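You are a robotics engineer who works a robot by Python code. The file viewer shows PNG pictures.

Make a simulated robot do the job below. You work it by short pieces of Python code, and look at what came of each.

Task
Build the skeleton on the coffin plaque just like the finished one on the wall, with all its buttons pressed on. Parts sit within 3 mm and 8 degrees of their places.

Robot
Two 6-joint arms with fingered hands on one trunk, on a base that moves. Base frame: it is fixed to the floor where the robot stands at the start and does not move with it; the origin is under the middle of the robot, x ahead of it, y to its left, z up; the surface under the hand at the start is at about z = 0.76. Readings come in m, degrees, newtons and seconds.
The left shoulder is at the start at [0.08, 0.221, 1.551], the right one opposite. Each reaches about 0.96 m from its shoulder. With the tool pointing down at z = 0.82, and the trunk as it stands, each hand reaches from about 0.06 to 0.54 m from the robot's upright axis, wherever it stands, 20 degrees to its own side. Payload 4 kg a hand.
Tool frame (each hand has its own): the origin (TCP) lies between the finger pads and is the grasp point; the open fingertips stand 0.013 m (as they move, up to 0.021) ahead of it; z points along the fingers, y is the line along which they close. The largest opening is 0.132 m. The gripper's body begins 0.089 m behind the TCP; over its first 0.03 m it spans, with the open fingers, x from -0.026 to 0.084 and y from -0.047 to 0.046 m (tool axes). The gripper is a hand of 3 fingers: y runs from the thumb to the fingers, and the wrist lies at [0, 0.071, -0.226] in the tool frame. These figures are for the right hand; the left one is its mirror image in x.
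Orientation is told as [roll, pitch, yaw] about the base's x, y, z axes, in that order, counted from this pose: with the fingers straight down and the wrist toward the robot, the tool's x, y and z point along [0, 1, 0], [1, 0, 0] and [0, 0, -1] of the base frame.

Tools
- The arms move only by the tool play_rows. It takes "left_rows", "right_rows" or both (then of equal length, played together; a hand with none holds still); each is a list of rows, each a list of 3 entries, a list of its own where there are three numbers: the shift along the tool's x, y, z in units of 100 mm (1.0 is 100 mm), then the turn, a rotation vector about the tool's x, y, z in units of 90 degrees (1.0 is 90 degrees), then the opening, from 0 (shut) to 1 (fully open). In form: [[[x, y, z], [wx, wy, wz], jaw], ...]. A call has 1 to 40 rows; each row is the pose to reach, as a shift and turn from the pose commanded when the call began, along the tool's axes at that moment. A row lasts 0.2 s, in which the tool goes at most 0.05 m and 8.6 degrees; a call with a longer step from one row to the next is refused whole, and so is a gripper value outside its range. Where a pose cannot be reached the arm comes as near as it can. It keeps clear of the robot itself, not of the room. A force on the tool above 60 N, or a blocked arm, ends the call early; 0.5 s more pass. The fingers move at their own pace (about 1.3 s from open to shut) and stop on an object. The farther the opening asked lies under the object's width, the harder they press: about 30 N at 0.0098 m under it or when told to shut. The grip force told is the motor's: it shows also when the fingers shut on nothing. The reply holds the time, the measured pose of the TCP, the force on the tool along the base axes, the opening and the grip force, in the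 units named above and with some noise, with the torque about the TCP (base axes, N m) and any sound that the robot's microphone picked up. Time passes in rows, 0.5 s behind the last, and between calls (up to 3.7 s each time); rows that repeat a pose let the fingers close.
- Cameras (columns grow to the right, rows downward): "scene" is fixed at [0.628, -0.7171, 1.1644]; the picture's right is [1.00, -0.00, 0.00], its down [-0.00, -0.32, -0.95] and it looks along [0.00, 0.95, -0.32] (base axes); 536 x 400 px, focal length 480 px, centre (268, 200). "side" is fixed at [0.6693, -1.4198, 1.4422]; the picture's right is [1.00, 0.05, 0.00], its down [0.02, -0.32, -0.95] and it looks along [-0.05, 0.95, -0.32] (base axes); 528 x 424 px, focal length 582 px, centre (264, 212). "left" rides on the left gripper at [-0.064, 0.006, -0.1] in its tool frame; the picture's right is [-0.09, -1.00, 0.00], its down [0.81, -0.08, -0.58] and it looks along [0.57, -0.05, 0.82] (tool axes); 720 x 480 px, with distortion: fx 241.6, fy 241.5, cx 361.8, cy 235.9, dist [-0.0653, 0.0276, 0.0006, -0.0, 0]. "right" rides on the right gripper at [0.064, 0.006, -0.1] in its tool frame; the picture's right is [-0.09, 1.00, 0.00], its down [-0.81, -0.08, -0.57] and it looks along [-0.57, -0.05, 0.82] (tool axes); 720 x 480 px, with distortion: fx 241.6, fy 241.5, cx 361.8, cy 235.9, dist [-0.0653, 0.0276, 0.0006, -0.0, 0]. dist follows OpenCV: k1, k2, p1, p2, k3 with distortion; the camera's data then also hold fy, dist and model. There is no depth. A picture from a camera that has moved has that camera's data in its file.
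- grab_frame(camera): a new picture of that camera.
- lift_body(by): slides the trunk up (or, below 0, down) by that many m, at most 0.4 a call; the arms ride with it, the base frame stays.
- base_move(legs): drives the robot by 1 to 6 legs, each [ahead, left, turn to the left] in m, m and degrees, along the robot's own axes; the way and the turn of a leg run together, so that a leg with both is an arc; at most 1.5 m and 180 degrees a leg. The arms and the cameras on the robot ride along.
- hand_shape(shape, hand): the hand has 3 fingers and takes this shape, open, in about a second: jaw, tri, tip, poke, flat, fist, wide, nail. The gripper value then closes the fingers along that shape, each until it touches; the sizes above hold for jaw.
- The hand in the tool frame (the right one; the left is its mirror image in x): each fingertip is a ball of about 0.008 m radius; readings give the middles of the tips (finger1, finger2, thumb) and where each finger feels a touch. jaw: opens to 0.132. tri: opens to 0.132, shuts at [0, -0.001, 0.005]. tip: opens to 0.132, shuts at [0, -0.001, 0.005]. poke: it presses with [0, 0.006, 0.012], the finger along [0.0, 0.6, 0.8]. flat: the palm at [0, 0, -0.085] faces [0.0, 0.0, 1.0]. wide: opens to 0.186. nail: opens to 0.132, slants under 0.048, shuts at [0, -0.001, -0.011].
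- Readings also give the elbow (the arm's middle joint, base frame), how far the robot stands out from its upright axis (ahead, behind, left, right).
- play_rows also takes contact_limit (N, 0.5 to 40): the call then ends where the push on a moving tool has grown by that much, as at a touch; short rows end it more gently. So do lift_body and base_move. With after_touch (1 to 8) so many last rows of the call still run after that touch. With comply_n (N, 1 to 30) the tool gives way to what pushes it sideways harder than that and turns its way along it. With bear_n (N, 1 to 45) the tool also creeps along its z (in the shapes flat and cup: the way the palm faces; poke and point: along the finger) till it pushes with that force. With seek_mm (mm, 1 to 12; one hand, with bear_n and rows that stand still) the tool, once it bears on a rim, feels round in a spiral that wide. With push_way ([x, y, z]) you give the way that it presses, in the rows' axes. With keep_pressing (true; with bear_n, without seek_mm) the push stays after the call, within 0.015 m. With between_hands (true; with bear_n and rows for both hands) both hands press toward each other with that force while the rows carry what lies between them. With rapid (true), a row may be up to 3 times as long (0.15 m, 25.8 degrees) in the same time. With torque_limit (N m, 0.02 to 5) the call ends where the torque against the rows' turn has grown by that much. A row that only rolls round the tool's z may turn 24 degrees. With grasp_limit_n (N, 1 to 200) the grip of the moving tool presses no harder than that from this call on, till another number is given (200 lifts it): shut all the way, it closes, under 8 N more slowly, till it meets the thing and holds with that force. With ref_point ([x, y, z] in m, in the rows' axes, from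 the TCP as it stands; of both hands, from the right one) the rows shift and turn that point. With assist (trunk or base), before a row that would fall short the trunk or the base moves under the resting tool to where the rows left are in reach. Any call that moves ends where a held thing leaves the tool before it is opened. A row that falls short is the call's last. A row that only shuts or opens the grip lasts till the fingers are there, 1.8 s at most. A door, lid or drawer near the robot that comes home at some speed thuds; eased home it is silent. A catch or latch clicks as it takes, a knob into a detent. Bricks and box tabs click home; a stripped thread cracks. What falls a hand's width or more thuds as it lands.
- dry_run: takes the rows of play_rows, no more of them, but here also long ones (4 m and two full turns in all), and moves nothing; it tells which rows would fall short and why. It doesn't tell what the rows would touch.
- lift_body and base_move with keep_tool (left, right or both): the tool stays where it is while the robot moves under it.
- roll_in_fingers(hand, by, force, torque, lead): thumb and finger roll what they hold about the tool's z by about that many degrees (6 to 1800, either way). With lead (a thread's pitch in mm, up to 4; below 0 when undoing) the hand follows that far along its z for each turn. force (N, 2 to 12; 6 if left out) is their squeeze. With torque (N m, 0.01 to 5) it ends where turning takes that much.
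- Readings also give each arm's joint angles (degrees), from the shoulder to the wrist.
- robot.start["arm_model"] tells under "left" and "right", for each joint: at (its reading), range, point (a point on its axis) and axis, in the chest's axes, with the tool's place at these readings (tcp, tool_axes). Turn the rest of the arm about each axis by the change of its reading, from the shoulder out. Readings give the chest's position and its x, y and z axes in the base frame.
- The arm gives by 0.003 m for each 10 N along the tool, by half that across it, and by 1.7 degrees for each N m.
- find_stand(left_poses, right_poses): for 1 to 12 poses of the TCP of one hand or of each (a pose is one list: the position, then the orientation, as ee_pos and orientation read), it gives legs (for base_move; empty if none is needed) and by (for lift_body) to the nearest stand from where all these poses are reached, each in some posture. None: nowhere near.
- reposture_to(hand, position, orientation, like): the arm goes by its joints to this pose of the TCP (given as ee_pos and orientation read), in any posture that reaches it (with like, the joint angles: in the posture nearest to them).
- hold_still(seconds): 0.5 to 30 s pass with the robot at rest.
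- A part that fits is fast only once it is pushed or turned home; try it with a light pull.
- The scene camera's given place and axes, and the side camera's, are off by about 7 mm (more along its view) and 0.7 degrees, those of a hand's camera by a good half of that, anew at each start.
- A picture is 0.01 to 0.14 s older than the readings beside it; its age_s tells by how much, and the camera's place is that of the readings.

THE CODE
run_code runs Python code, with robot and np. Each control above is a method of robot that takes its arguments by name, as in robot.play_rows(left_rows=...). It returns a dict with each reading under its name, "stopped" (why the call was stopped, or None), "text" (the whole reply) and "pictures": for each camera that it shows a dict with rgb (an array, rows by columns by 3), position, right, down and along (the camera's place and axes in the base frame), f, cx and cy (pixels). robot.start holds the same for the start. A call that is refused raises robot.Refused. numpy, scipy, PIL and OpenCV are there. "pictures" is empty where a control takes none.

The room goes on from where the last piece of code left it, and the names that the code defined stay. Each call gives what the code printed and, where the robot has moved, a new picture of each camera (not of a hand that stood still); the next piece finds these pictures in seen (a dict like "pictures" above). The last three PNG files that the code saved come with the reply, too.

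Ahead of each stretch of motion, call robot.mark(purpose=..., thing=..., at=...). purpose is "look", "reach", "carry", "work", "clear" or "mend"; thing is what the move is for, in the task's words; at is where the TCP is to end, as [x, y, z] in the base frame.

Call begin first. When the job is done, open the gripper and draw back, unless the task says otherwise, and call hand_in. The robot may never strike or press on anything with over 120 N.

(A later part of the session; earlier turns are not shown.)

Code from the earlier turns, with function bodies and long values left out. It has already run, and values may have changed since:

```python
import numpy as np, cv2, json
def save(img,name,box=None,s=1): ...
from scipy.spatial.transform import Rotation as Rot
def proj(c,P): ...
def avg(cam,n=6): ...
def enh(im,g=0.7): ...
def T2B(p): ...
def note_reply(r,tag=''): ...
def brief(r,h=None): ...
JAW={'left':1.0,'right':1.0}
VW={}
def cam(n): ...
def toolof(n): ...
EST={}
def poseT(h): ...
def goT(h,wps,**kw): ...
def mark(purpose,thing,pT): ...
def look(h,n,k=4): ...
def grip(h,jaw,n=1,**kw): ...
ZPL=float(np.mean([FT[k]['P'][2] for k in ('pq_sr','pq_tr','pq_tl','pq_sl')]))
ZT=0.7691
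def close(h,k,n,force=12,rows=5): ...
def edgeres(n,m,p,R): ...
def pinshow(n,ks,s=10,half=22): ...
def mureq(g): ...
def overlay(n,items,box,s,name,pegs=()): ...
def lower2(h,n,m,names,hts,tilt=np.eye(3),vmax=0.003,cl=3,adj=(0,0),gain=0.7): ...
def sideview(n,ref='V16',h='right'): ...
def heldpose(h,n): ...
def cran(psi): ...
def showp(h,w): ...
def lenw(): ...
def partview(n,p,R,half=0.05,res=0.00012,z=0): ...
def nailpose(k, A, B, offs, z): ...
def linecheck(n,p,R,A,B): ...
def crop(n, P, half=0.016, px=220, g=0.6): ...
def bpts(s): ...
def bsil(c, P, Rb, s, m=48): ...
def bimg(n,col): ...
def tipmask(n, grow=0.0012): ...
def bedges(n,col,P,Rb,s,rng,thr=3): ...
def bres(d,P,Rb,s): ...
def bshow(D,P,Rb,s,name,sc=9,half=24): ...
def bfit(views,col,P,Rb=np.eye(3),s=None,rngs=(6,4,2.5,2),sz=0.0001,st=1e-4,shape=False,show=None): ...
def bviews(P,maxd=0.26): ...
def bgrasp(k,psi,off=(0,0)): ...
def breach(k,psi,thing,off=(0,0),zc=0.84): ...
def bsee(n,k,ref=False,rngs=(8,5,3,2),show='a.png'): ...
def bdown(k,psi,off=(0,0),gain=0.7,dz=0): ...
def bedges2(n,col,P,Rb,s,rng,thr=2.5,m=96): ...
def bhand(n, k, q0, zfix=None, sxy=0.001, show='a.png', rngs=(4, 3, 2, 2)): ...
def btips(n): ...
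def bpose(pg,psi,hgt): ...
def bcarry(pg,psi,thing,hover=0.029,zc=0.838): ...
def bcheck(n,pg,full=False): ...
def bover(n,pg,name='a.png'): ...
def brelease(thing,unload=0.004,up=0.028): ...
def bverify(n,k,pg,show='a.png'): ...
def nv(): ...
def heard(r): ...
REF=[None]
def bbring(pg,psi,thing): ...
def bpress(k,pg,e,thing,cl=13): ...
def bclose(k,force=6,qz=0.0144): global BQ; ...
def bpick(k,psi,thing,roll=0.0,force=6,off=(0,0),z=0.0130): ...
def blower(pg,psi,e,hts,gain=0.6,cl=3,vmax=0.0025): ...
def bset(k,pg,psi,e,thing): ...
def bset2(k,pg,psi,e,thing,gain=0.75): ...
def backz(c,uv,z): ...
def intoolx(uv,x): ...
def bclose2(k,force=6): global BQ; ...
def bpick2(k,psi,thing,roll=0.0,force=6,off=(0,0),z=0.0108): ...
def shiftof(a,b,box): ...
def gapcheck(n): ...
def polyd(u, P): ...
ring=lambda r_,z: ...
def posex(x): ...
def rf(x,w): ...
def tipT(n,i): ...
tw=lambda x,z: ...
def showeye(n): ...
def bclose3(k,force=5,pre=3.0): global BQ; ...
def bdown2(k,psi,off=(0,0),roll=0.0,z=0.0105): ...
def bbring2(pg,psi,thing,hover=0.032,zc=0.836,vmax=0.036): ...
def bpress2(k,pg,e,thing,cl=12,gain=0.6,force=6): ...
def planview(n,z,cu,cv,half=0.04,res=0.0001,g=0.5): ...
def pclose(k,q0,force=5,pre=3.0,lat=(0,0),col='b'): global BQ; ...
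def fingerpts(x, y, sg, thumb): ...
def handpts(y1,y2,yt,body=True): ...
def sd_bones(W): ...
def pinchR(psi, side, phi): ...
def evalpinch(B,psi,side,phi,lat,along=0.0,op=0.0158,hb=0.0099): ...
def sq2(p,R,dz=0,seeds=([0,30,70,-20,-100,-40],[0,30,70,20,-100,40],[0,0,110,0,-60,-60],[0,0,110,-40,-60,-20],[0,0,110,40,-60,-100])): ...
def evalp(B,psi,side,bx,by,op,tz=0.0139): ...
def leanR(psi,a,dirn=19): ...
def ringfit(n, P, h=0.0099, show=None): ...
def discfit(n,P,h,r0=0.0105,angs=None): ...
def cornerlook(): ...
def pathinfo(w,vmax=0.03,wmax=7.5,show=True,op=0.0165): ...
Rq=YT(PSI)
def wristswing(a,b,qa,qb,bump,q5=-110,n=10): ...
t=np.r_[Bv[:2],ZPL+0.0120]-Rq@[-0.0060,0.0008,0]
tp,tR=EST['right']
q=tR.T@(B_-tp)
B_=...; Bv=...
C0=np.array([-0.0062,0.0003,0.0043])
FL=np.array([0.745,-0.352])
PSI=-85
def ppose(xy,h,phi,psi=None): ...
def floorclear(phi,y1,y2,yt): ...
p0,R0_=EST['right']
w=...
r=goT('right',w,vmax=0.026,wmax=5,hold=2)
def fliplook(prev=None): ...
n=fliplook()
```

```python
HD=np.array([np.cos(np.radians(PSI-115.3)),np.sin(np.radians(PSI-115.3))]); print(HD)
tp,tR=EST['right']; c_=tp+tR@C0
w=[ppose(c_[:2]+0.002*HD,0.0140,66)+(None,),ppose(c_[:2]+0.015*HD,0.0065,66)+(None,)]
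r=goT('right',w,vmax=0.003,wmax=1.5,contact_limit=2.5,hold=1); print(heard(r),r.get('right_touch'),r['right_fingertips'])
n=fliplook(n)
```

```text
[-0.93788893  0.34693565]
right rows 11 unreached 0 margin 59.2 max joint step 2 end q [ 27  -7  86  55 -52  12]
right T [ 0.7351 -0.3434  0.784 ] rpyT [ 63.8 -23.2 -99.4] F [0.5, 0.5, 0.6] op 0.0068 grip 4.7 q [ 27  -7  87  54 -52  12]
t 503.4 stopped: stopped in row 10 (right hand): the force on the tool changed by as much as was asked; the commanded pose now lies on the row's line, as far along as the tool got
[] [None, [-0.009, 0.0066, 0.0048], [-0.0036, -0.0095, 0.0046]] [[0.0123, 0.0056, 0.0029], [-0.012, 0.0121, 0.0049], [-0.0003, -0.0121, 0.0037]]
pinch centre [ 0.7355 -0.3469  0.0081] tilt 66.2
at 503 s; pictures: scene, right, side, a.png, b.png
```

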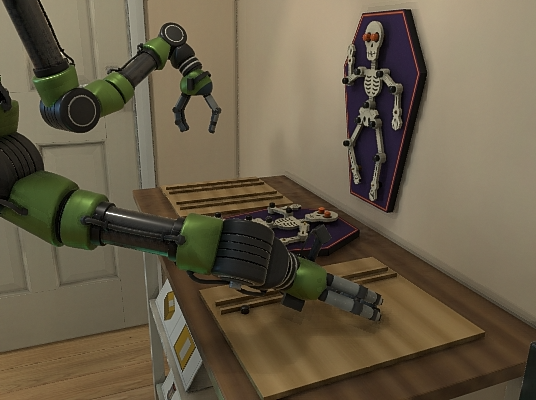

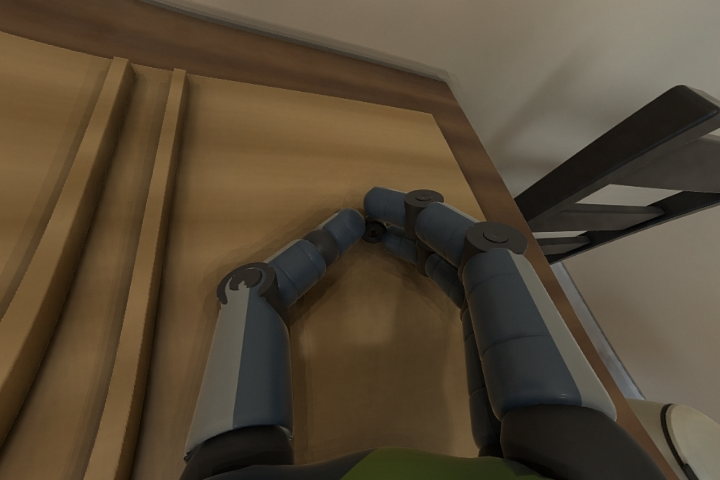

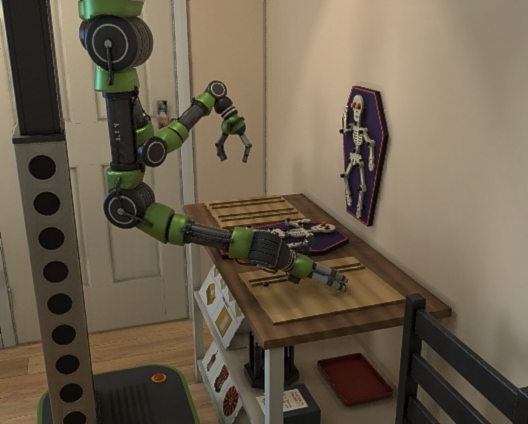

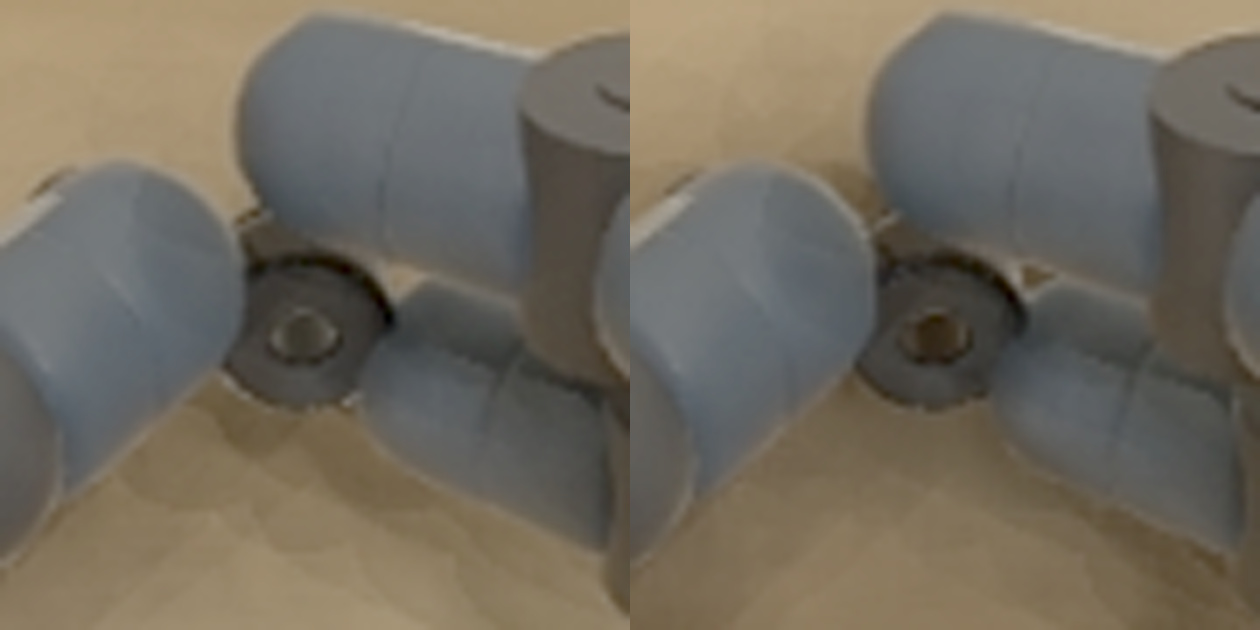

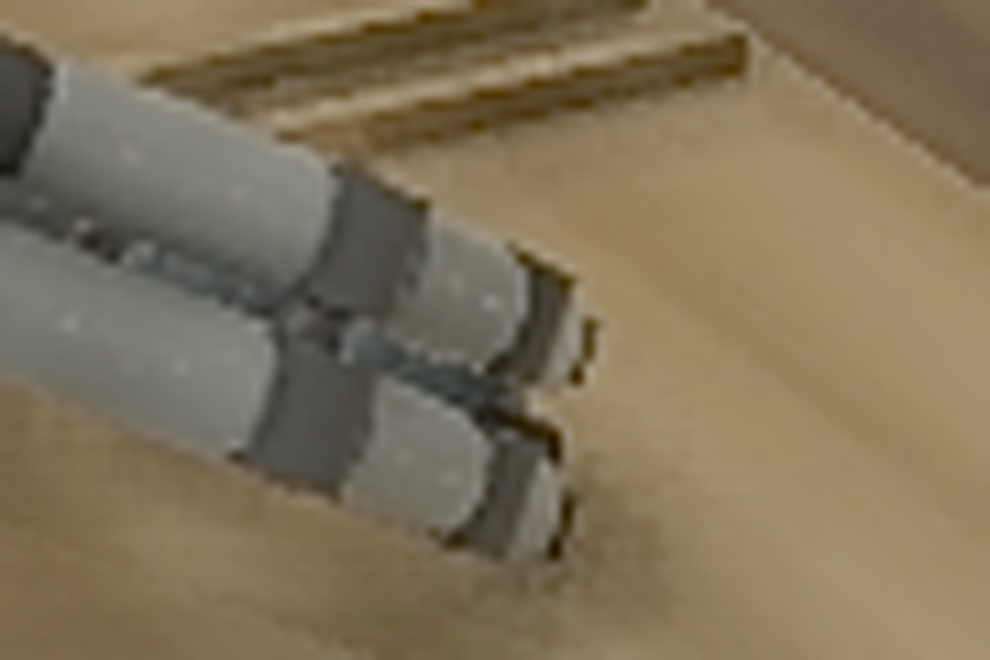

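```python
tp,tR=EST['right']; c_=tp+tR@C0
pp_,RR_=ppose(c_[:2],c_[2]-ZT+0.0030,72)
r=goT('right',[(pp_,RR_,None)],vmax=0.003,wmax=2,contact_limit=4,hold=1); print(r.get('right_touch'))
if not r['stopped']:
    r=grip('right',0.10,4); print(heard(r))
n=fliplook(n)
```

```text
right rows 6 unreached 0 margin 58.6 max joint step 3 end q [ 27  -7  84  62 -47   2]
right T [ 0.7351 -0.3437  0.7877] rpyT [  69.9  -23.9 -101.8] F [-0.7, -0.9, 0.6] op 0.0049 grip 2.8 q [ 27  -8  84  62 -48   2]
t 504.8 stopped: None
[None, [-0.009, 0.0065, 0.005], [-0.0039, -0.0074, 0.0037]]
right T [ 0.7349 -0.3436  0.7876] rpyT [  70.   -24.  -101.7] F [-0.9, -0.7, -1.5] op 0.0111 grip 0.2 q [ 27  -8  84  61 -48   2]
t 506.4 stopped: None
['right_mean force: [0.05, -0.14, -0.11]', 'right_ft_torque: [-0.02, 0.02, -0.01]', 'right_fingertips: [[0.0128, 0.0136, 0.0048], [-0.0116, 0.0143, 0.0057], [0.0004, -0.0165, 0.0053]]', "right joints allow a turn about the tool's z of: [90.0, -230.0]"]
[]
pinch centre [ 0.7363 -0.348   0.0112] tilt 71.7
at 506 s; pictures: scene, right, side, a.png, b.png
```

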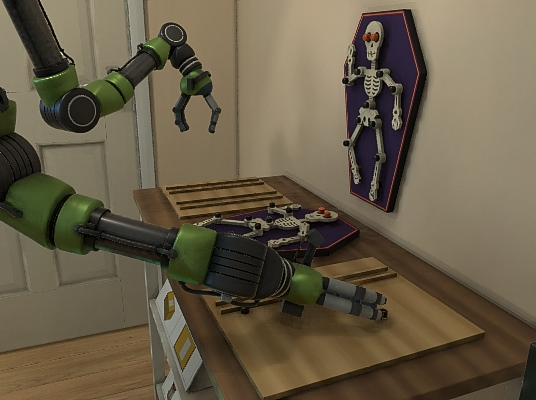

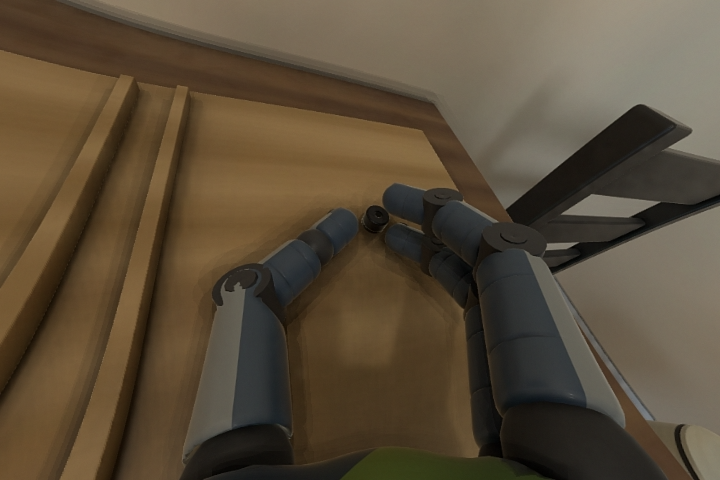

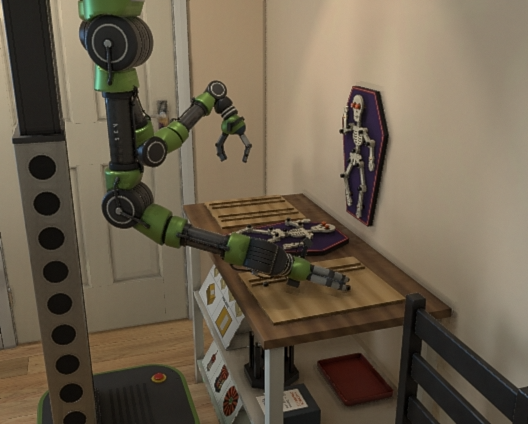

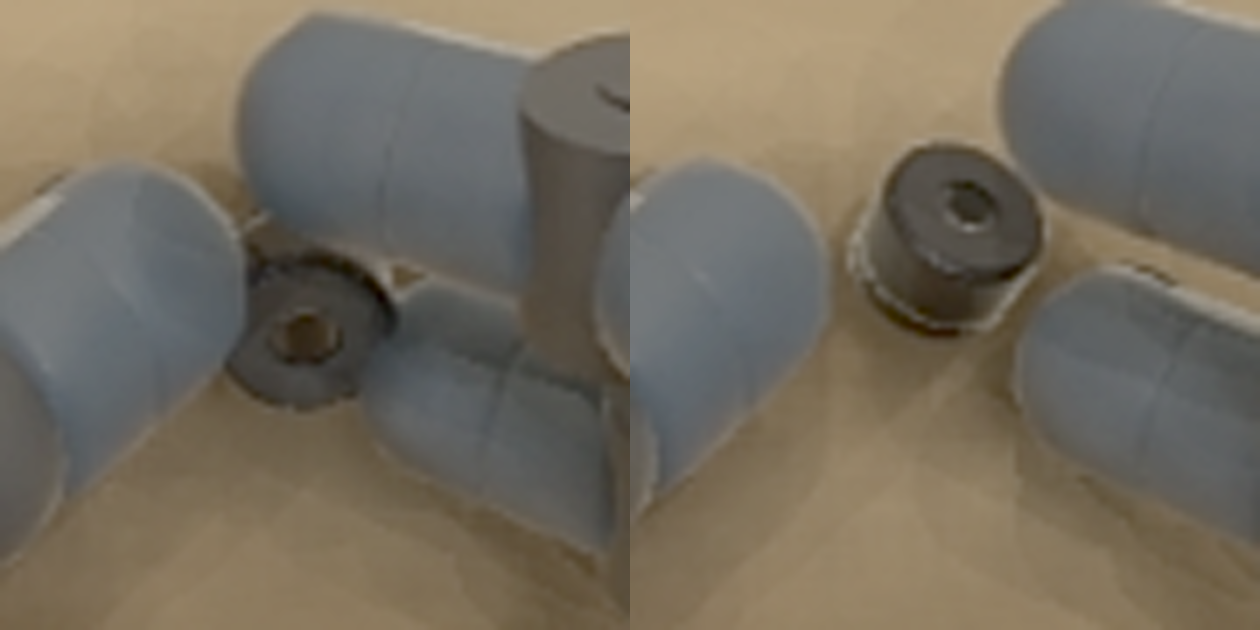

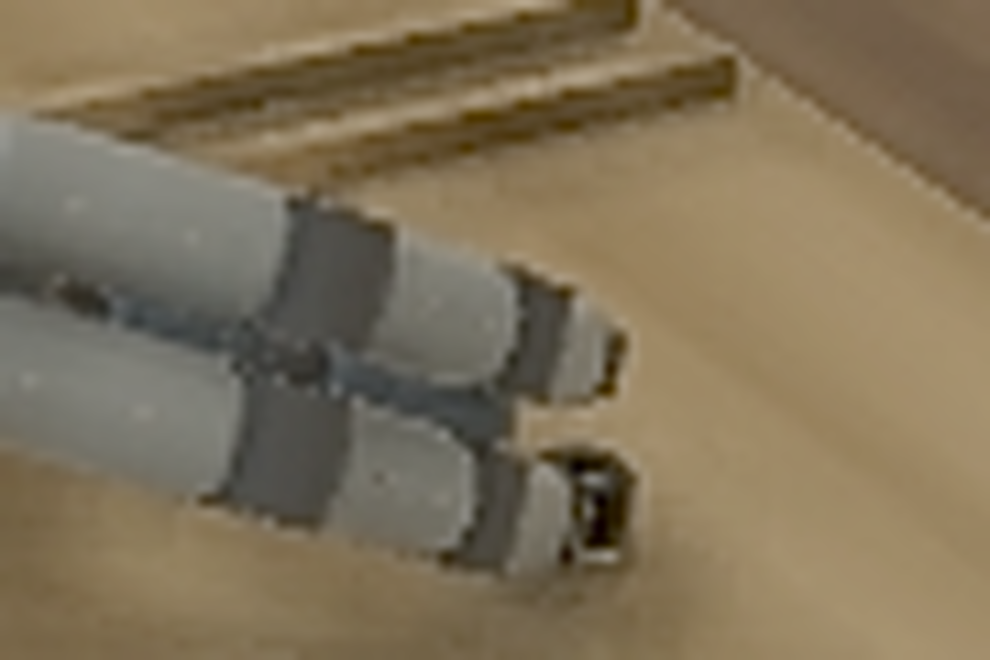

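```python
print(n); c=cam(n); tp,tR=toolof(n)
X0,Y0=350,194
im=cv2.resize(enh(c['rgb'][Y0:Y0+48,X0:X0+48],0.5),None,fx=20,fy=20,interpolation=cv2.INTER_CUBIC)
for x in range(0,48,5): im[::6,x*20+10]=(0,255,255); cv2.putText(im,str(X0+x),(x*20+12,14),0,0.45,(0,255,255),1); im[x*20+10,::6]=(0,255,255); cv2.putText(im,str(Y0+x),(2,x*20+8),0,0.45,(0,255,255),1)
save(im,'a.png')
for h_ in (0.010,0.011,0.012):
    W_=backz(c,[[330+(967-630)/7-0.43,185+206/7-0.43]],ZT+h_)[0]; c_=tp+tR@C0; d_=W_-c_; print(h_,np.round(W_,4),'along h %.1f across %.1f'%(d_[:2]@HD*1e3,d_[:2]@[HD[1],-HD[0]]*1e3))
```

```text
V135
0.01 [ 0.7495 -0.3555  0.7791] along h -14.9 across -2.5
0.011 [ 0.7487 -0.3548  0.7801] along h -14.0 across -2.1
0.012 [ 0.7479 -0.3542  0.7811] along h -13.0 across -1.8
at 506 s; pictures: a.png
```

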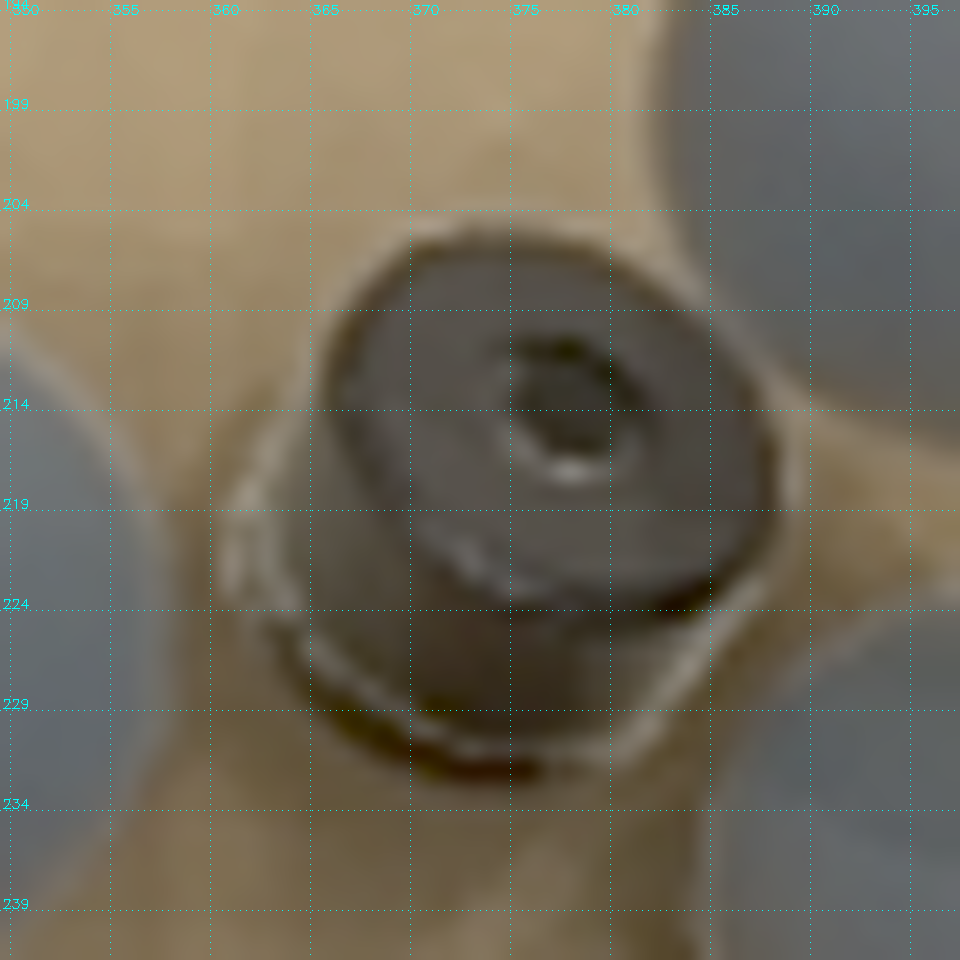

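```python
FBt=np.array([0.7490,-0.3550,ZT]); JO=0.135
tp,tR=EST['right']; c_=tp+tR@C0; g_=FBt[:2]-0.0035*HD
mark('mend','fallen black button',ppose(g_,0.009,62)[0])
w=[ppose(0.5*(c_[:2]+g_),0.0115,66)+(JO,),ppose(g_,0.0100,62)+(JO,)]
r=goT('right',w,vmax=0.004,wmax=2.5,contact_limit=2.5,hold=2); print(heard(r),r.get('right_touch'),r.get('right_mean force'),r['right_fingertips'])
n=fliplook(n)
def relpinch(n,P):
    tp,tR=toolof(n); d_=P-(tp+tR@C0); print('button',np.round(P,4),'toward the hand %.1f, across %.1f'%(d_[:2]@HD*1e3,d_[:2]@[HD[1],-HD[0]]*1e3))
B_,s_=ringfit(n,FBt,h=0.0105); print(s_); relpinch(n,B_)
c=cam(n); im=cv2.resize(enh(c['rgb'][195:265,340:410],0.5),None,fx=12,fy=12,interpolation=cv2.INTER_CUBIC)
for a in proj(c,B_+np.vstack([ring(0.0066,0.0105),ring(0.0025,0.0105)[::3]])): cv2.circle(im,tuple(np.round((a-[340,195]+0.5)*12-0.5).astype(int)),1,(255,0,255),-1)
save(im,'c.png')
```

```text
right rows 9 unreached 0 margin 59.0 max joint step 4 end q [ 27  -3  85  50 -56  19]
right T [ 0.7521 -0.353   0.7879] rpyT [ 59.9 -22.3 -97.8] F [1.7, -1.0, 2.5] op 0.0177 grip 0.1 q [ 27  -3  86  51 -56  18]
t 508.5 stopped: stopped in row 8 (right hand): the force on the tool changed by as much as was asked; the commanded pose now lies on the row's line, as far along as the tool got
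[] [None, None, [-0.0053, -0.0191, 0.0142]] None [[0.0112, 0.0169, 0.0062], [-0.0122, 0.0165, 0.0062], [0.0, -0.0179, 0.0043]]
pinch centre [ 0.7524 -0.3569  0.0114] tilt 62.5
11.221401
button [ 0.7493 -0.3558  0.7691] toward the hand 3.3, across -0.1
at 509 s; pictures: scene, right, side, a.png, b.png, c.png
```

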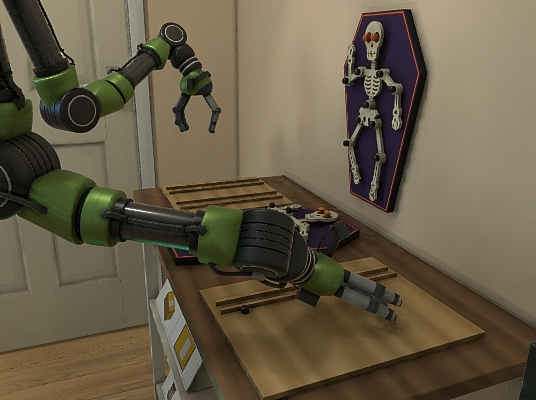

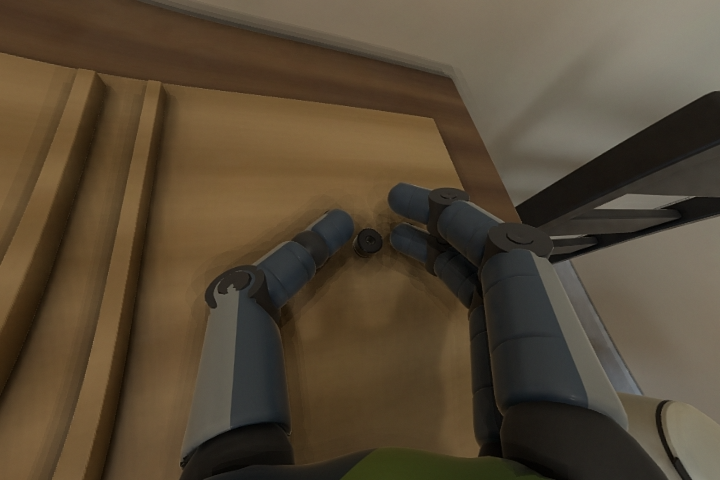

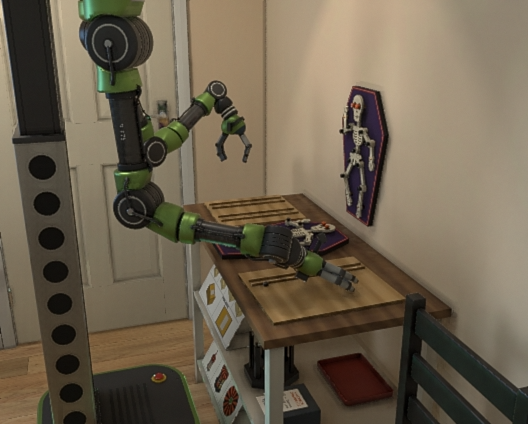

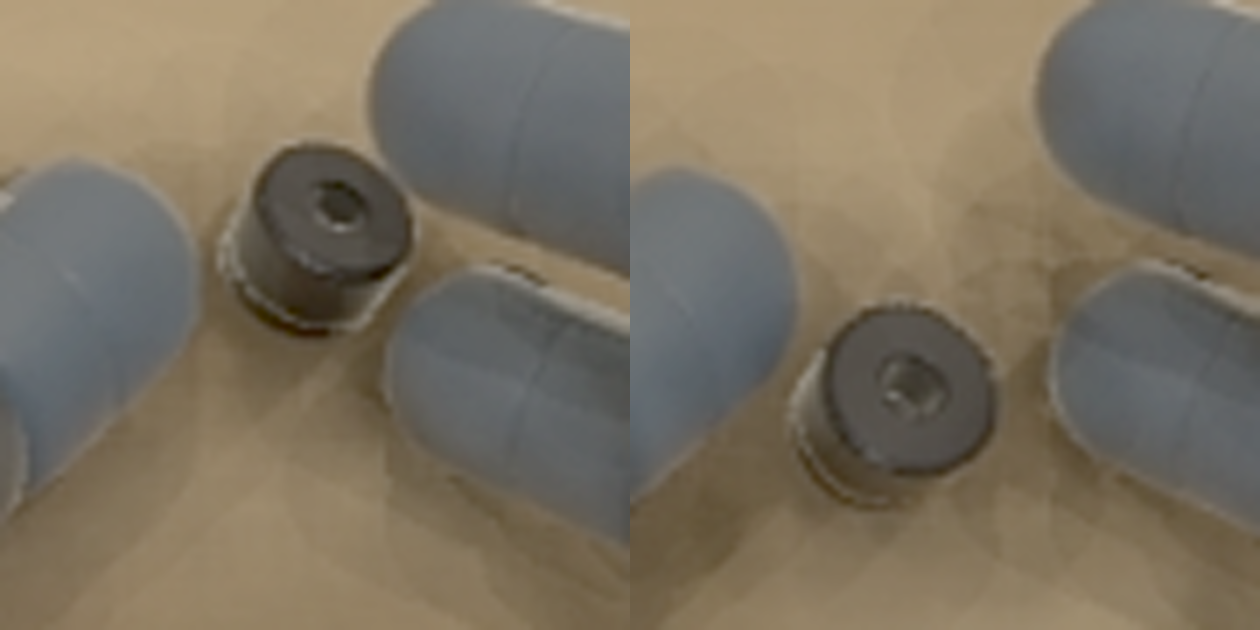

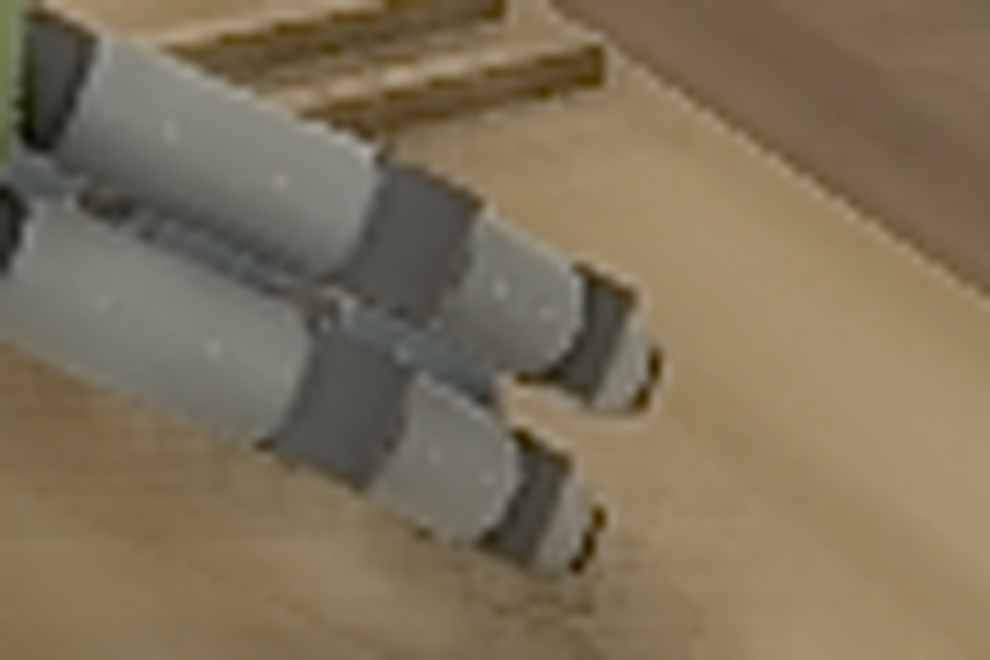

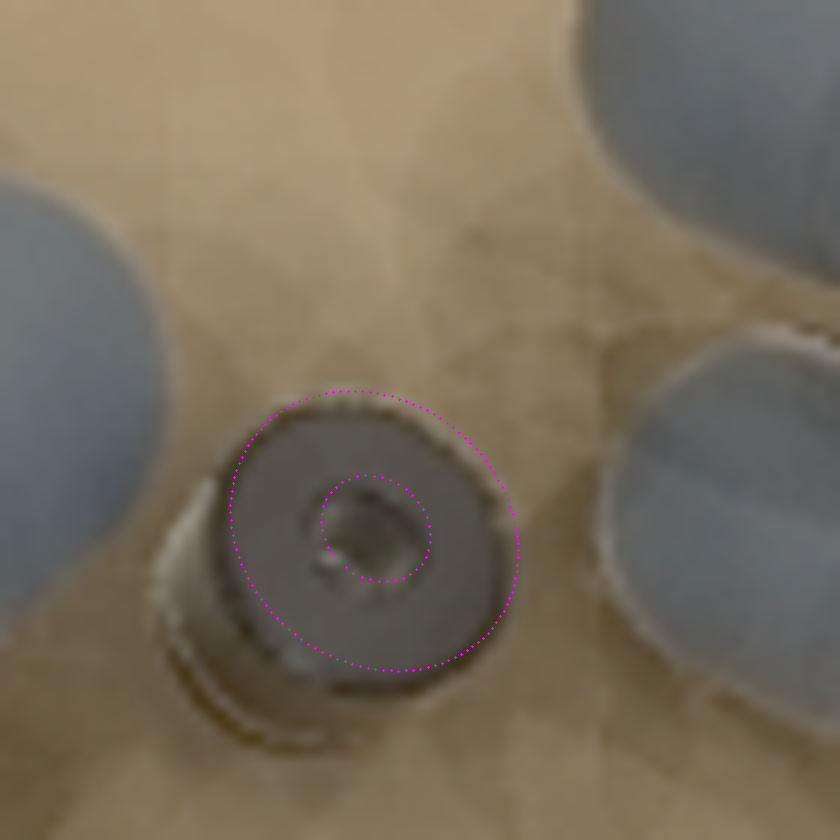

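```python
tp,tR=EST['right']; dn_=lambda a:(tR.T@np.array([0.0005*HD[0],0.0005*HD[1],-a])*10).tolist()
rows=[[dn_(0.0008),[0,0,0],0.095],[dn_(0.0016),[0,0,0],0.095],[dn_(0.0021),[0,0,0],0.095]]+[[dn_(0.0024),[0,0,0],0.0]]*5
r=note_reply(robot.play_rows(right_rows=rows,grasp_limit_n=5)); JAW['right']=0.0; brief(r,'right'); print(heard(r),r.get('right_touch'),r.get('right_mean force'),r['right_fingertips'])
n=fliplook(n); REF[0]=n
```

```text
right T [ 0.7517 -0.3513  0.7846] rpyT [ 59.9 -22.4 -97.8] F [0.6, 0.7, 2.4] op 0.009 grip 5.0 q [ 27  -3  85  51 -56  18]
t 511.1 stopped: None
[] [None, [-0.009, 0.0069, 0.0043], [-0.0036, -0.0061, 0.0017]] [0.49, 0.28, 1.38] [[0.0117, 0.0079, 0.0042], [-0.0118, 0.0117, 0.005], [0.0008, -0.0123, 0.003]]
pinch centre [ 0.7514 -0.3557  0.008 ] tilt 62.4
at 511 s; pictures: scene, right, side, a.png, b.png
```

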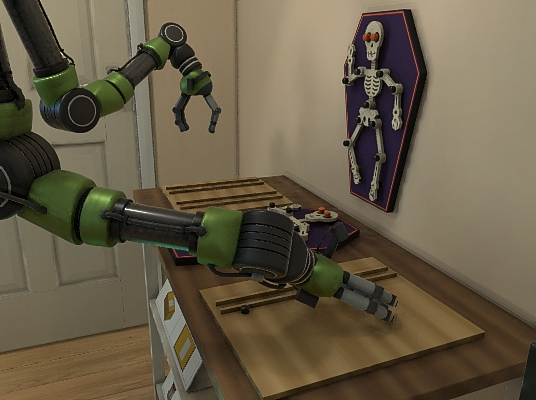

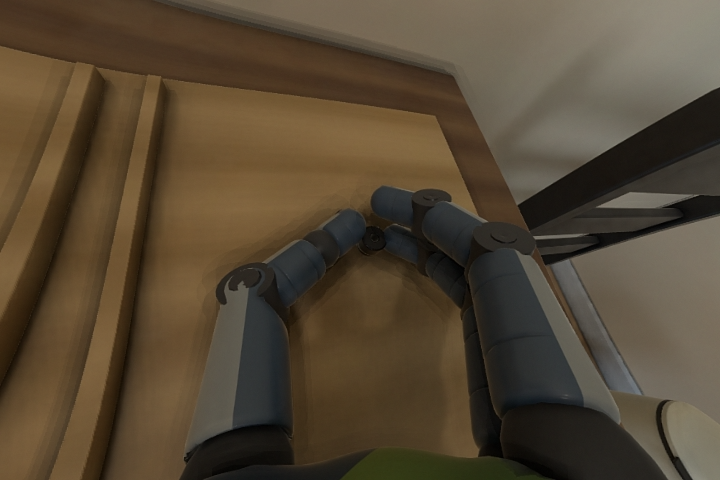

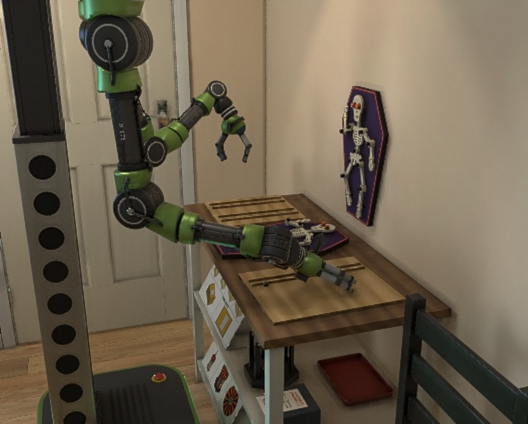

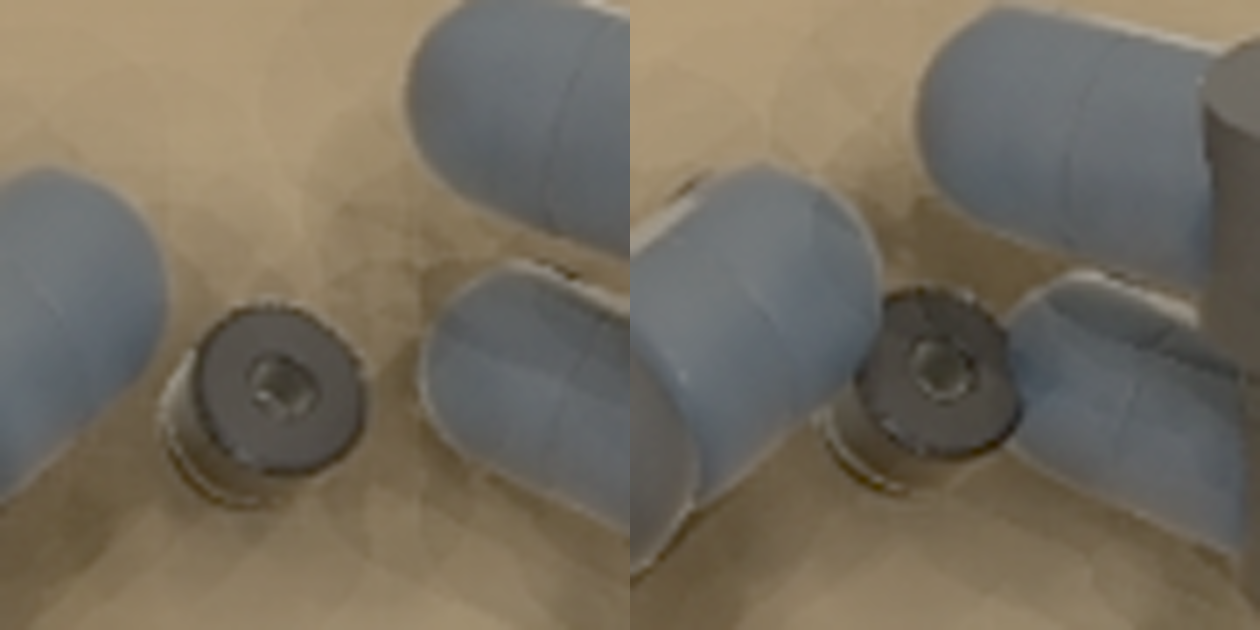

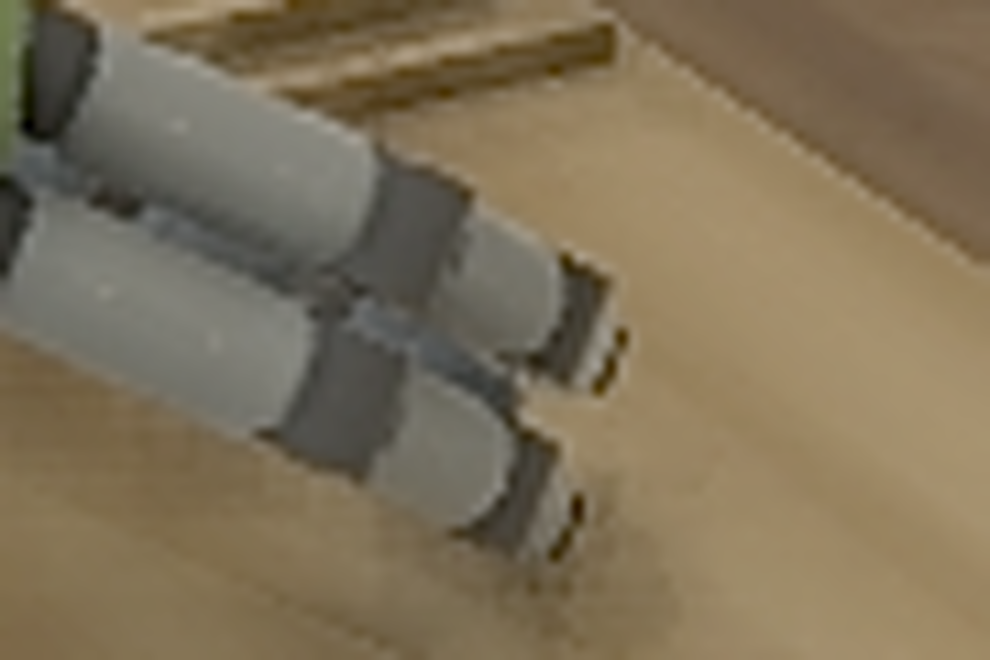

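```python
c=cam(n); W_=backz(c,[[373.6,237.7]],ZT+0.0105)[0]; relpinch(n,W_); tp,tR=toolof(n); HOLEQ=tR.T@(W_-tp); AXQ=tR.T@np.array([0,0,1.]); print(np.round(HOLEQ*1e3,1),np.round(AXQ,2))
c_=tp+tR@C0
w=[ppose(c_[:2],0.0135,58)+(None,),ppose(c_[:2],0.0160,25)+(None,),ppose(c_[:2],0.0150,0)+(None,)]
m,o=pathinfo(w,vmax=0.005,wmax=6,show=False,op=0.0125); print(np.round(o[:,1],1))
r=goT('right',w,vmax=0.005,wmax=6,hold=2); print(heard(r),r.get('right_touch'),r['right_fingertips'])
def bmodel(n,Pface,ax,name='c.png',box=(340,195,70)):
    # Pface: middle of the face with the hole, ax: the way the hole points
    c=cam(n); x0,y0,s=box; sc=840//s; im=cv2.resize(enh(c['rgb'][y0:y0+s,x0:x0+s],0.5),None,fx=sc,fy=sc,interpolation=cv2.INTER_CUBIC)
    Rb=Rot.align_vectors([-ax],[[0,0,1.]])[0].as_matrix()
    for W_,col in ((ring(0.0066,0),(255,0,255)),(ring(0.0025,0)[::3],(255,0,255)),(ring(0.0066,0.0090),(0,255,255)),(np.array([[0,0,0.0105]]),(0,255,0))):
        for a in proj(c,Pface+W_@Rb.T): cv2.circle(im,tuple(np.round((a-[x0,y0]+0.5)*sc-0.5).astype(int)),1,col,-1)
    save(im,name)
n=fliplook(n); tp,tR=toolof(n); bmodel(n,tp+tR@HOLEQ,tR@AXQ)
```

```text
button [ 0.7472 -0.3547  0.7796] toward the hand 4.2, across -0.5
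[-6.2  0.8 -0.6] [ 0.8   0.38 -0.46]
right rows 13 unreached 0 margin 11.5 max joint step 7 end q [  24   33   51   35 -103   63]
[0.9 4.  4.5 4.4 4.4 4.6 4.8 5.  4.9 4.8 4.9 5.  5.1]
right rows 15 unreached 0 margin 11.5 max joint step 7 end q [  24   33   51   35 -103   63]
right T [ 0.7584 -0.3549  0.7894] rpyT [  0.2   0.  -85.1] F [0.2, -1.0, -0.8] op 0.0089 grip 4.4 q [  25   32   54   36 -104   64]
t 514.2 stopped: None
[] [None, [-0.0089, 0.0072, 0.0033], [-0.0041, -0.006, 0.0013]] [[0.0117, 0.0079, 0.0042], [-0.0118, 0.0117, 0.005], [0.0008, -0.0123, 0.003]]
pinch centre [ 0.7513 -0.3558  0.0156] tilt 0.4
at 514 s; pictures: scene, right, side, a.png, b.png, c.png
```

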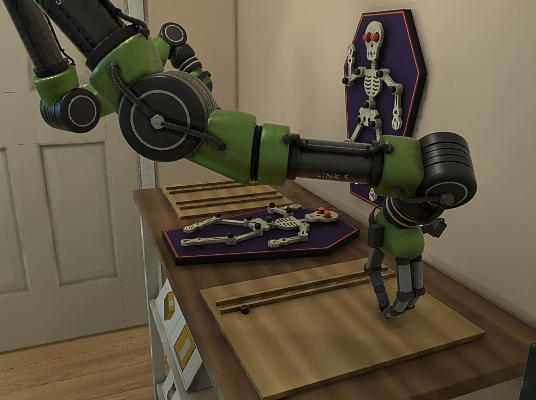

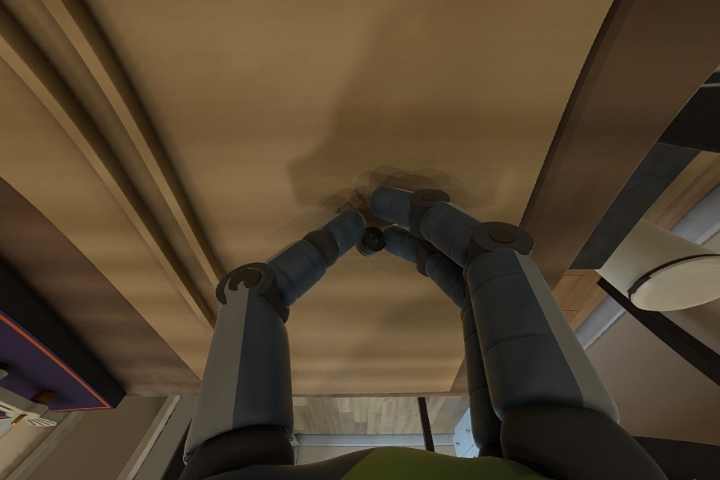

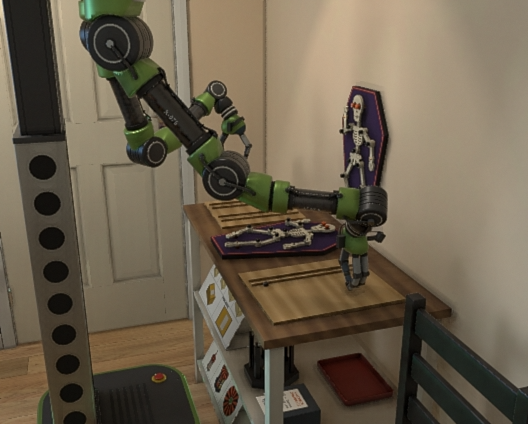

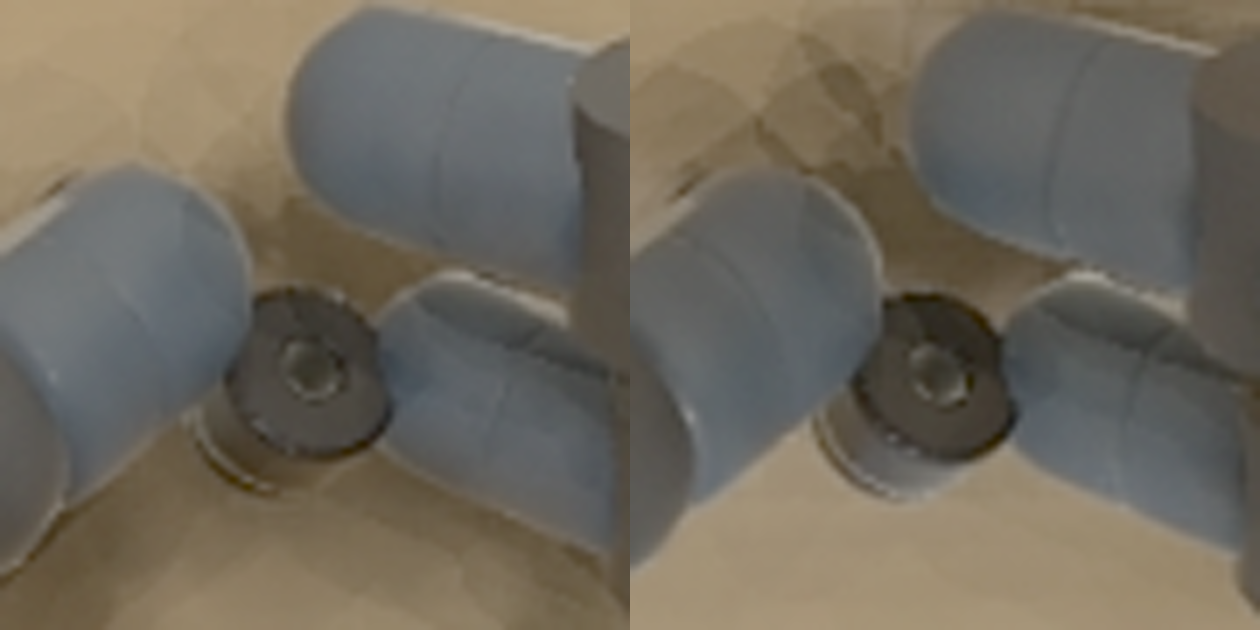

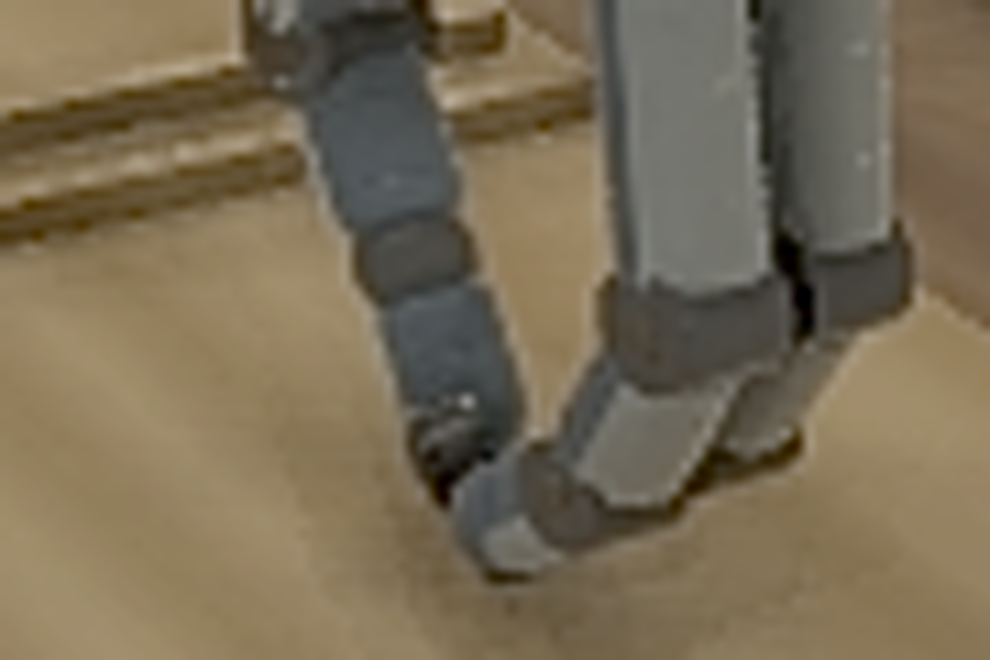

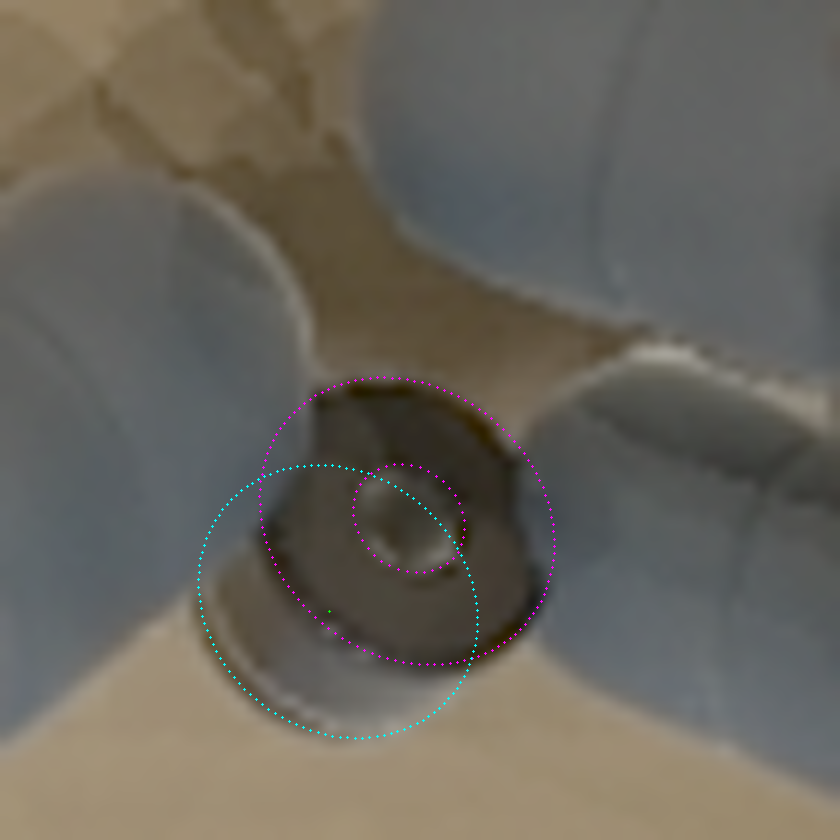

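```python
tp,tR=EST['right']; c_=tp+tR@C0; g_=np.array([0.7514,-0.3557])
mark('mend','fallen black button',ppose(g_+0.0082*HD,0.0085,62)[0])
w=[ppose(g_,0.0160,30)+(None,),ppose(g_,0.0140,62)+(None,)]
r=goT('right',w,vmax=0.005,wmax=6.5,hold=0); print(heard(r),r.get('right_touch'))
tp,tR=poseT('right'); EST['right']=(tp,tR); print(np.round(tp+tR@C0-[0,0,ZT],4))
r=goT('right',[ppose(g_,0.0072,62)+(None,)],vmax=0.003,wmax=2,contact_limit=2.0,hold=1); print(heard(r),r.get('right_touch'),r['right_fingertips'])
n=fliplook(n)
```

```text
right rows 12 unreached 0 margin 11.7 max joint step 7 end q [ 27  -3  86  50 -56  19]
right T [ 0.7526 -0.3507  0.7899] rpyT [ 59.3 -22.3 -97.5] F [-0.5, -0.2, -0.1] op 0.0089 grip 4.8 q [ 27  -3  86  49 -57  20]
t 517.0 stopped: None
[] [None, [-0.0093, 0.0061, 0.0035], [-0.0046, -0.0064, 0.0024]]
[ 0.7528 -0.3539  0.014 ]
right rows 6 unreached 0 margin 58.6 max joint step 1 end q [ 27  -3  85  50 -56  18]
right T [ 0.7515 -0.3523  0.7857] rpyT [ 59.3 -22.3 -97.5] F [-1.1, 0.4, 1.4] op 0.0089 grip 5.3 q [ 27  -3  86  50 -57  18]
t 518.8 stopped: stopped in row 6 (right hand): the force on the tool changed by as much as was asked; the commanded pose now lies on the row's line, as far along as the tool got
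[] [None, [-0.009, 0.0056, 0.0028], [-0.0043, -0.0061, 0.002]] [[0.0117, 0.0079, 0.0042], [-0.0118, 0.0117, 0.005], [0.0008, -0.0123, 0.003]]
pinch centre [ 0.751  -0.3566  0.0094] tilt 61.8
at 519 s; pictures: scene, right, side, a.png, b.png
```

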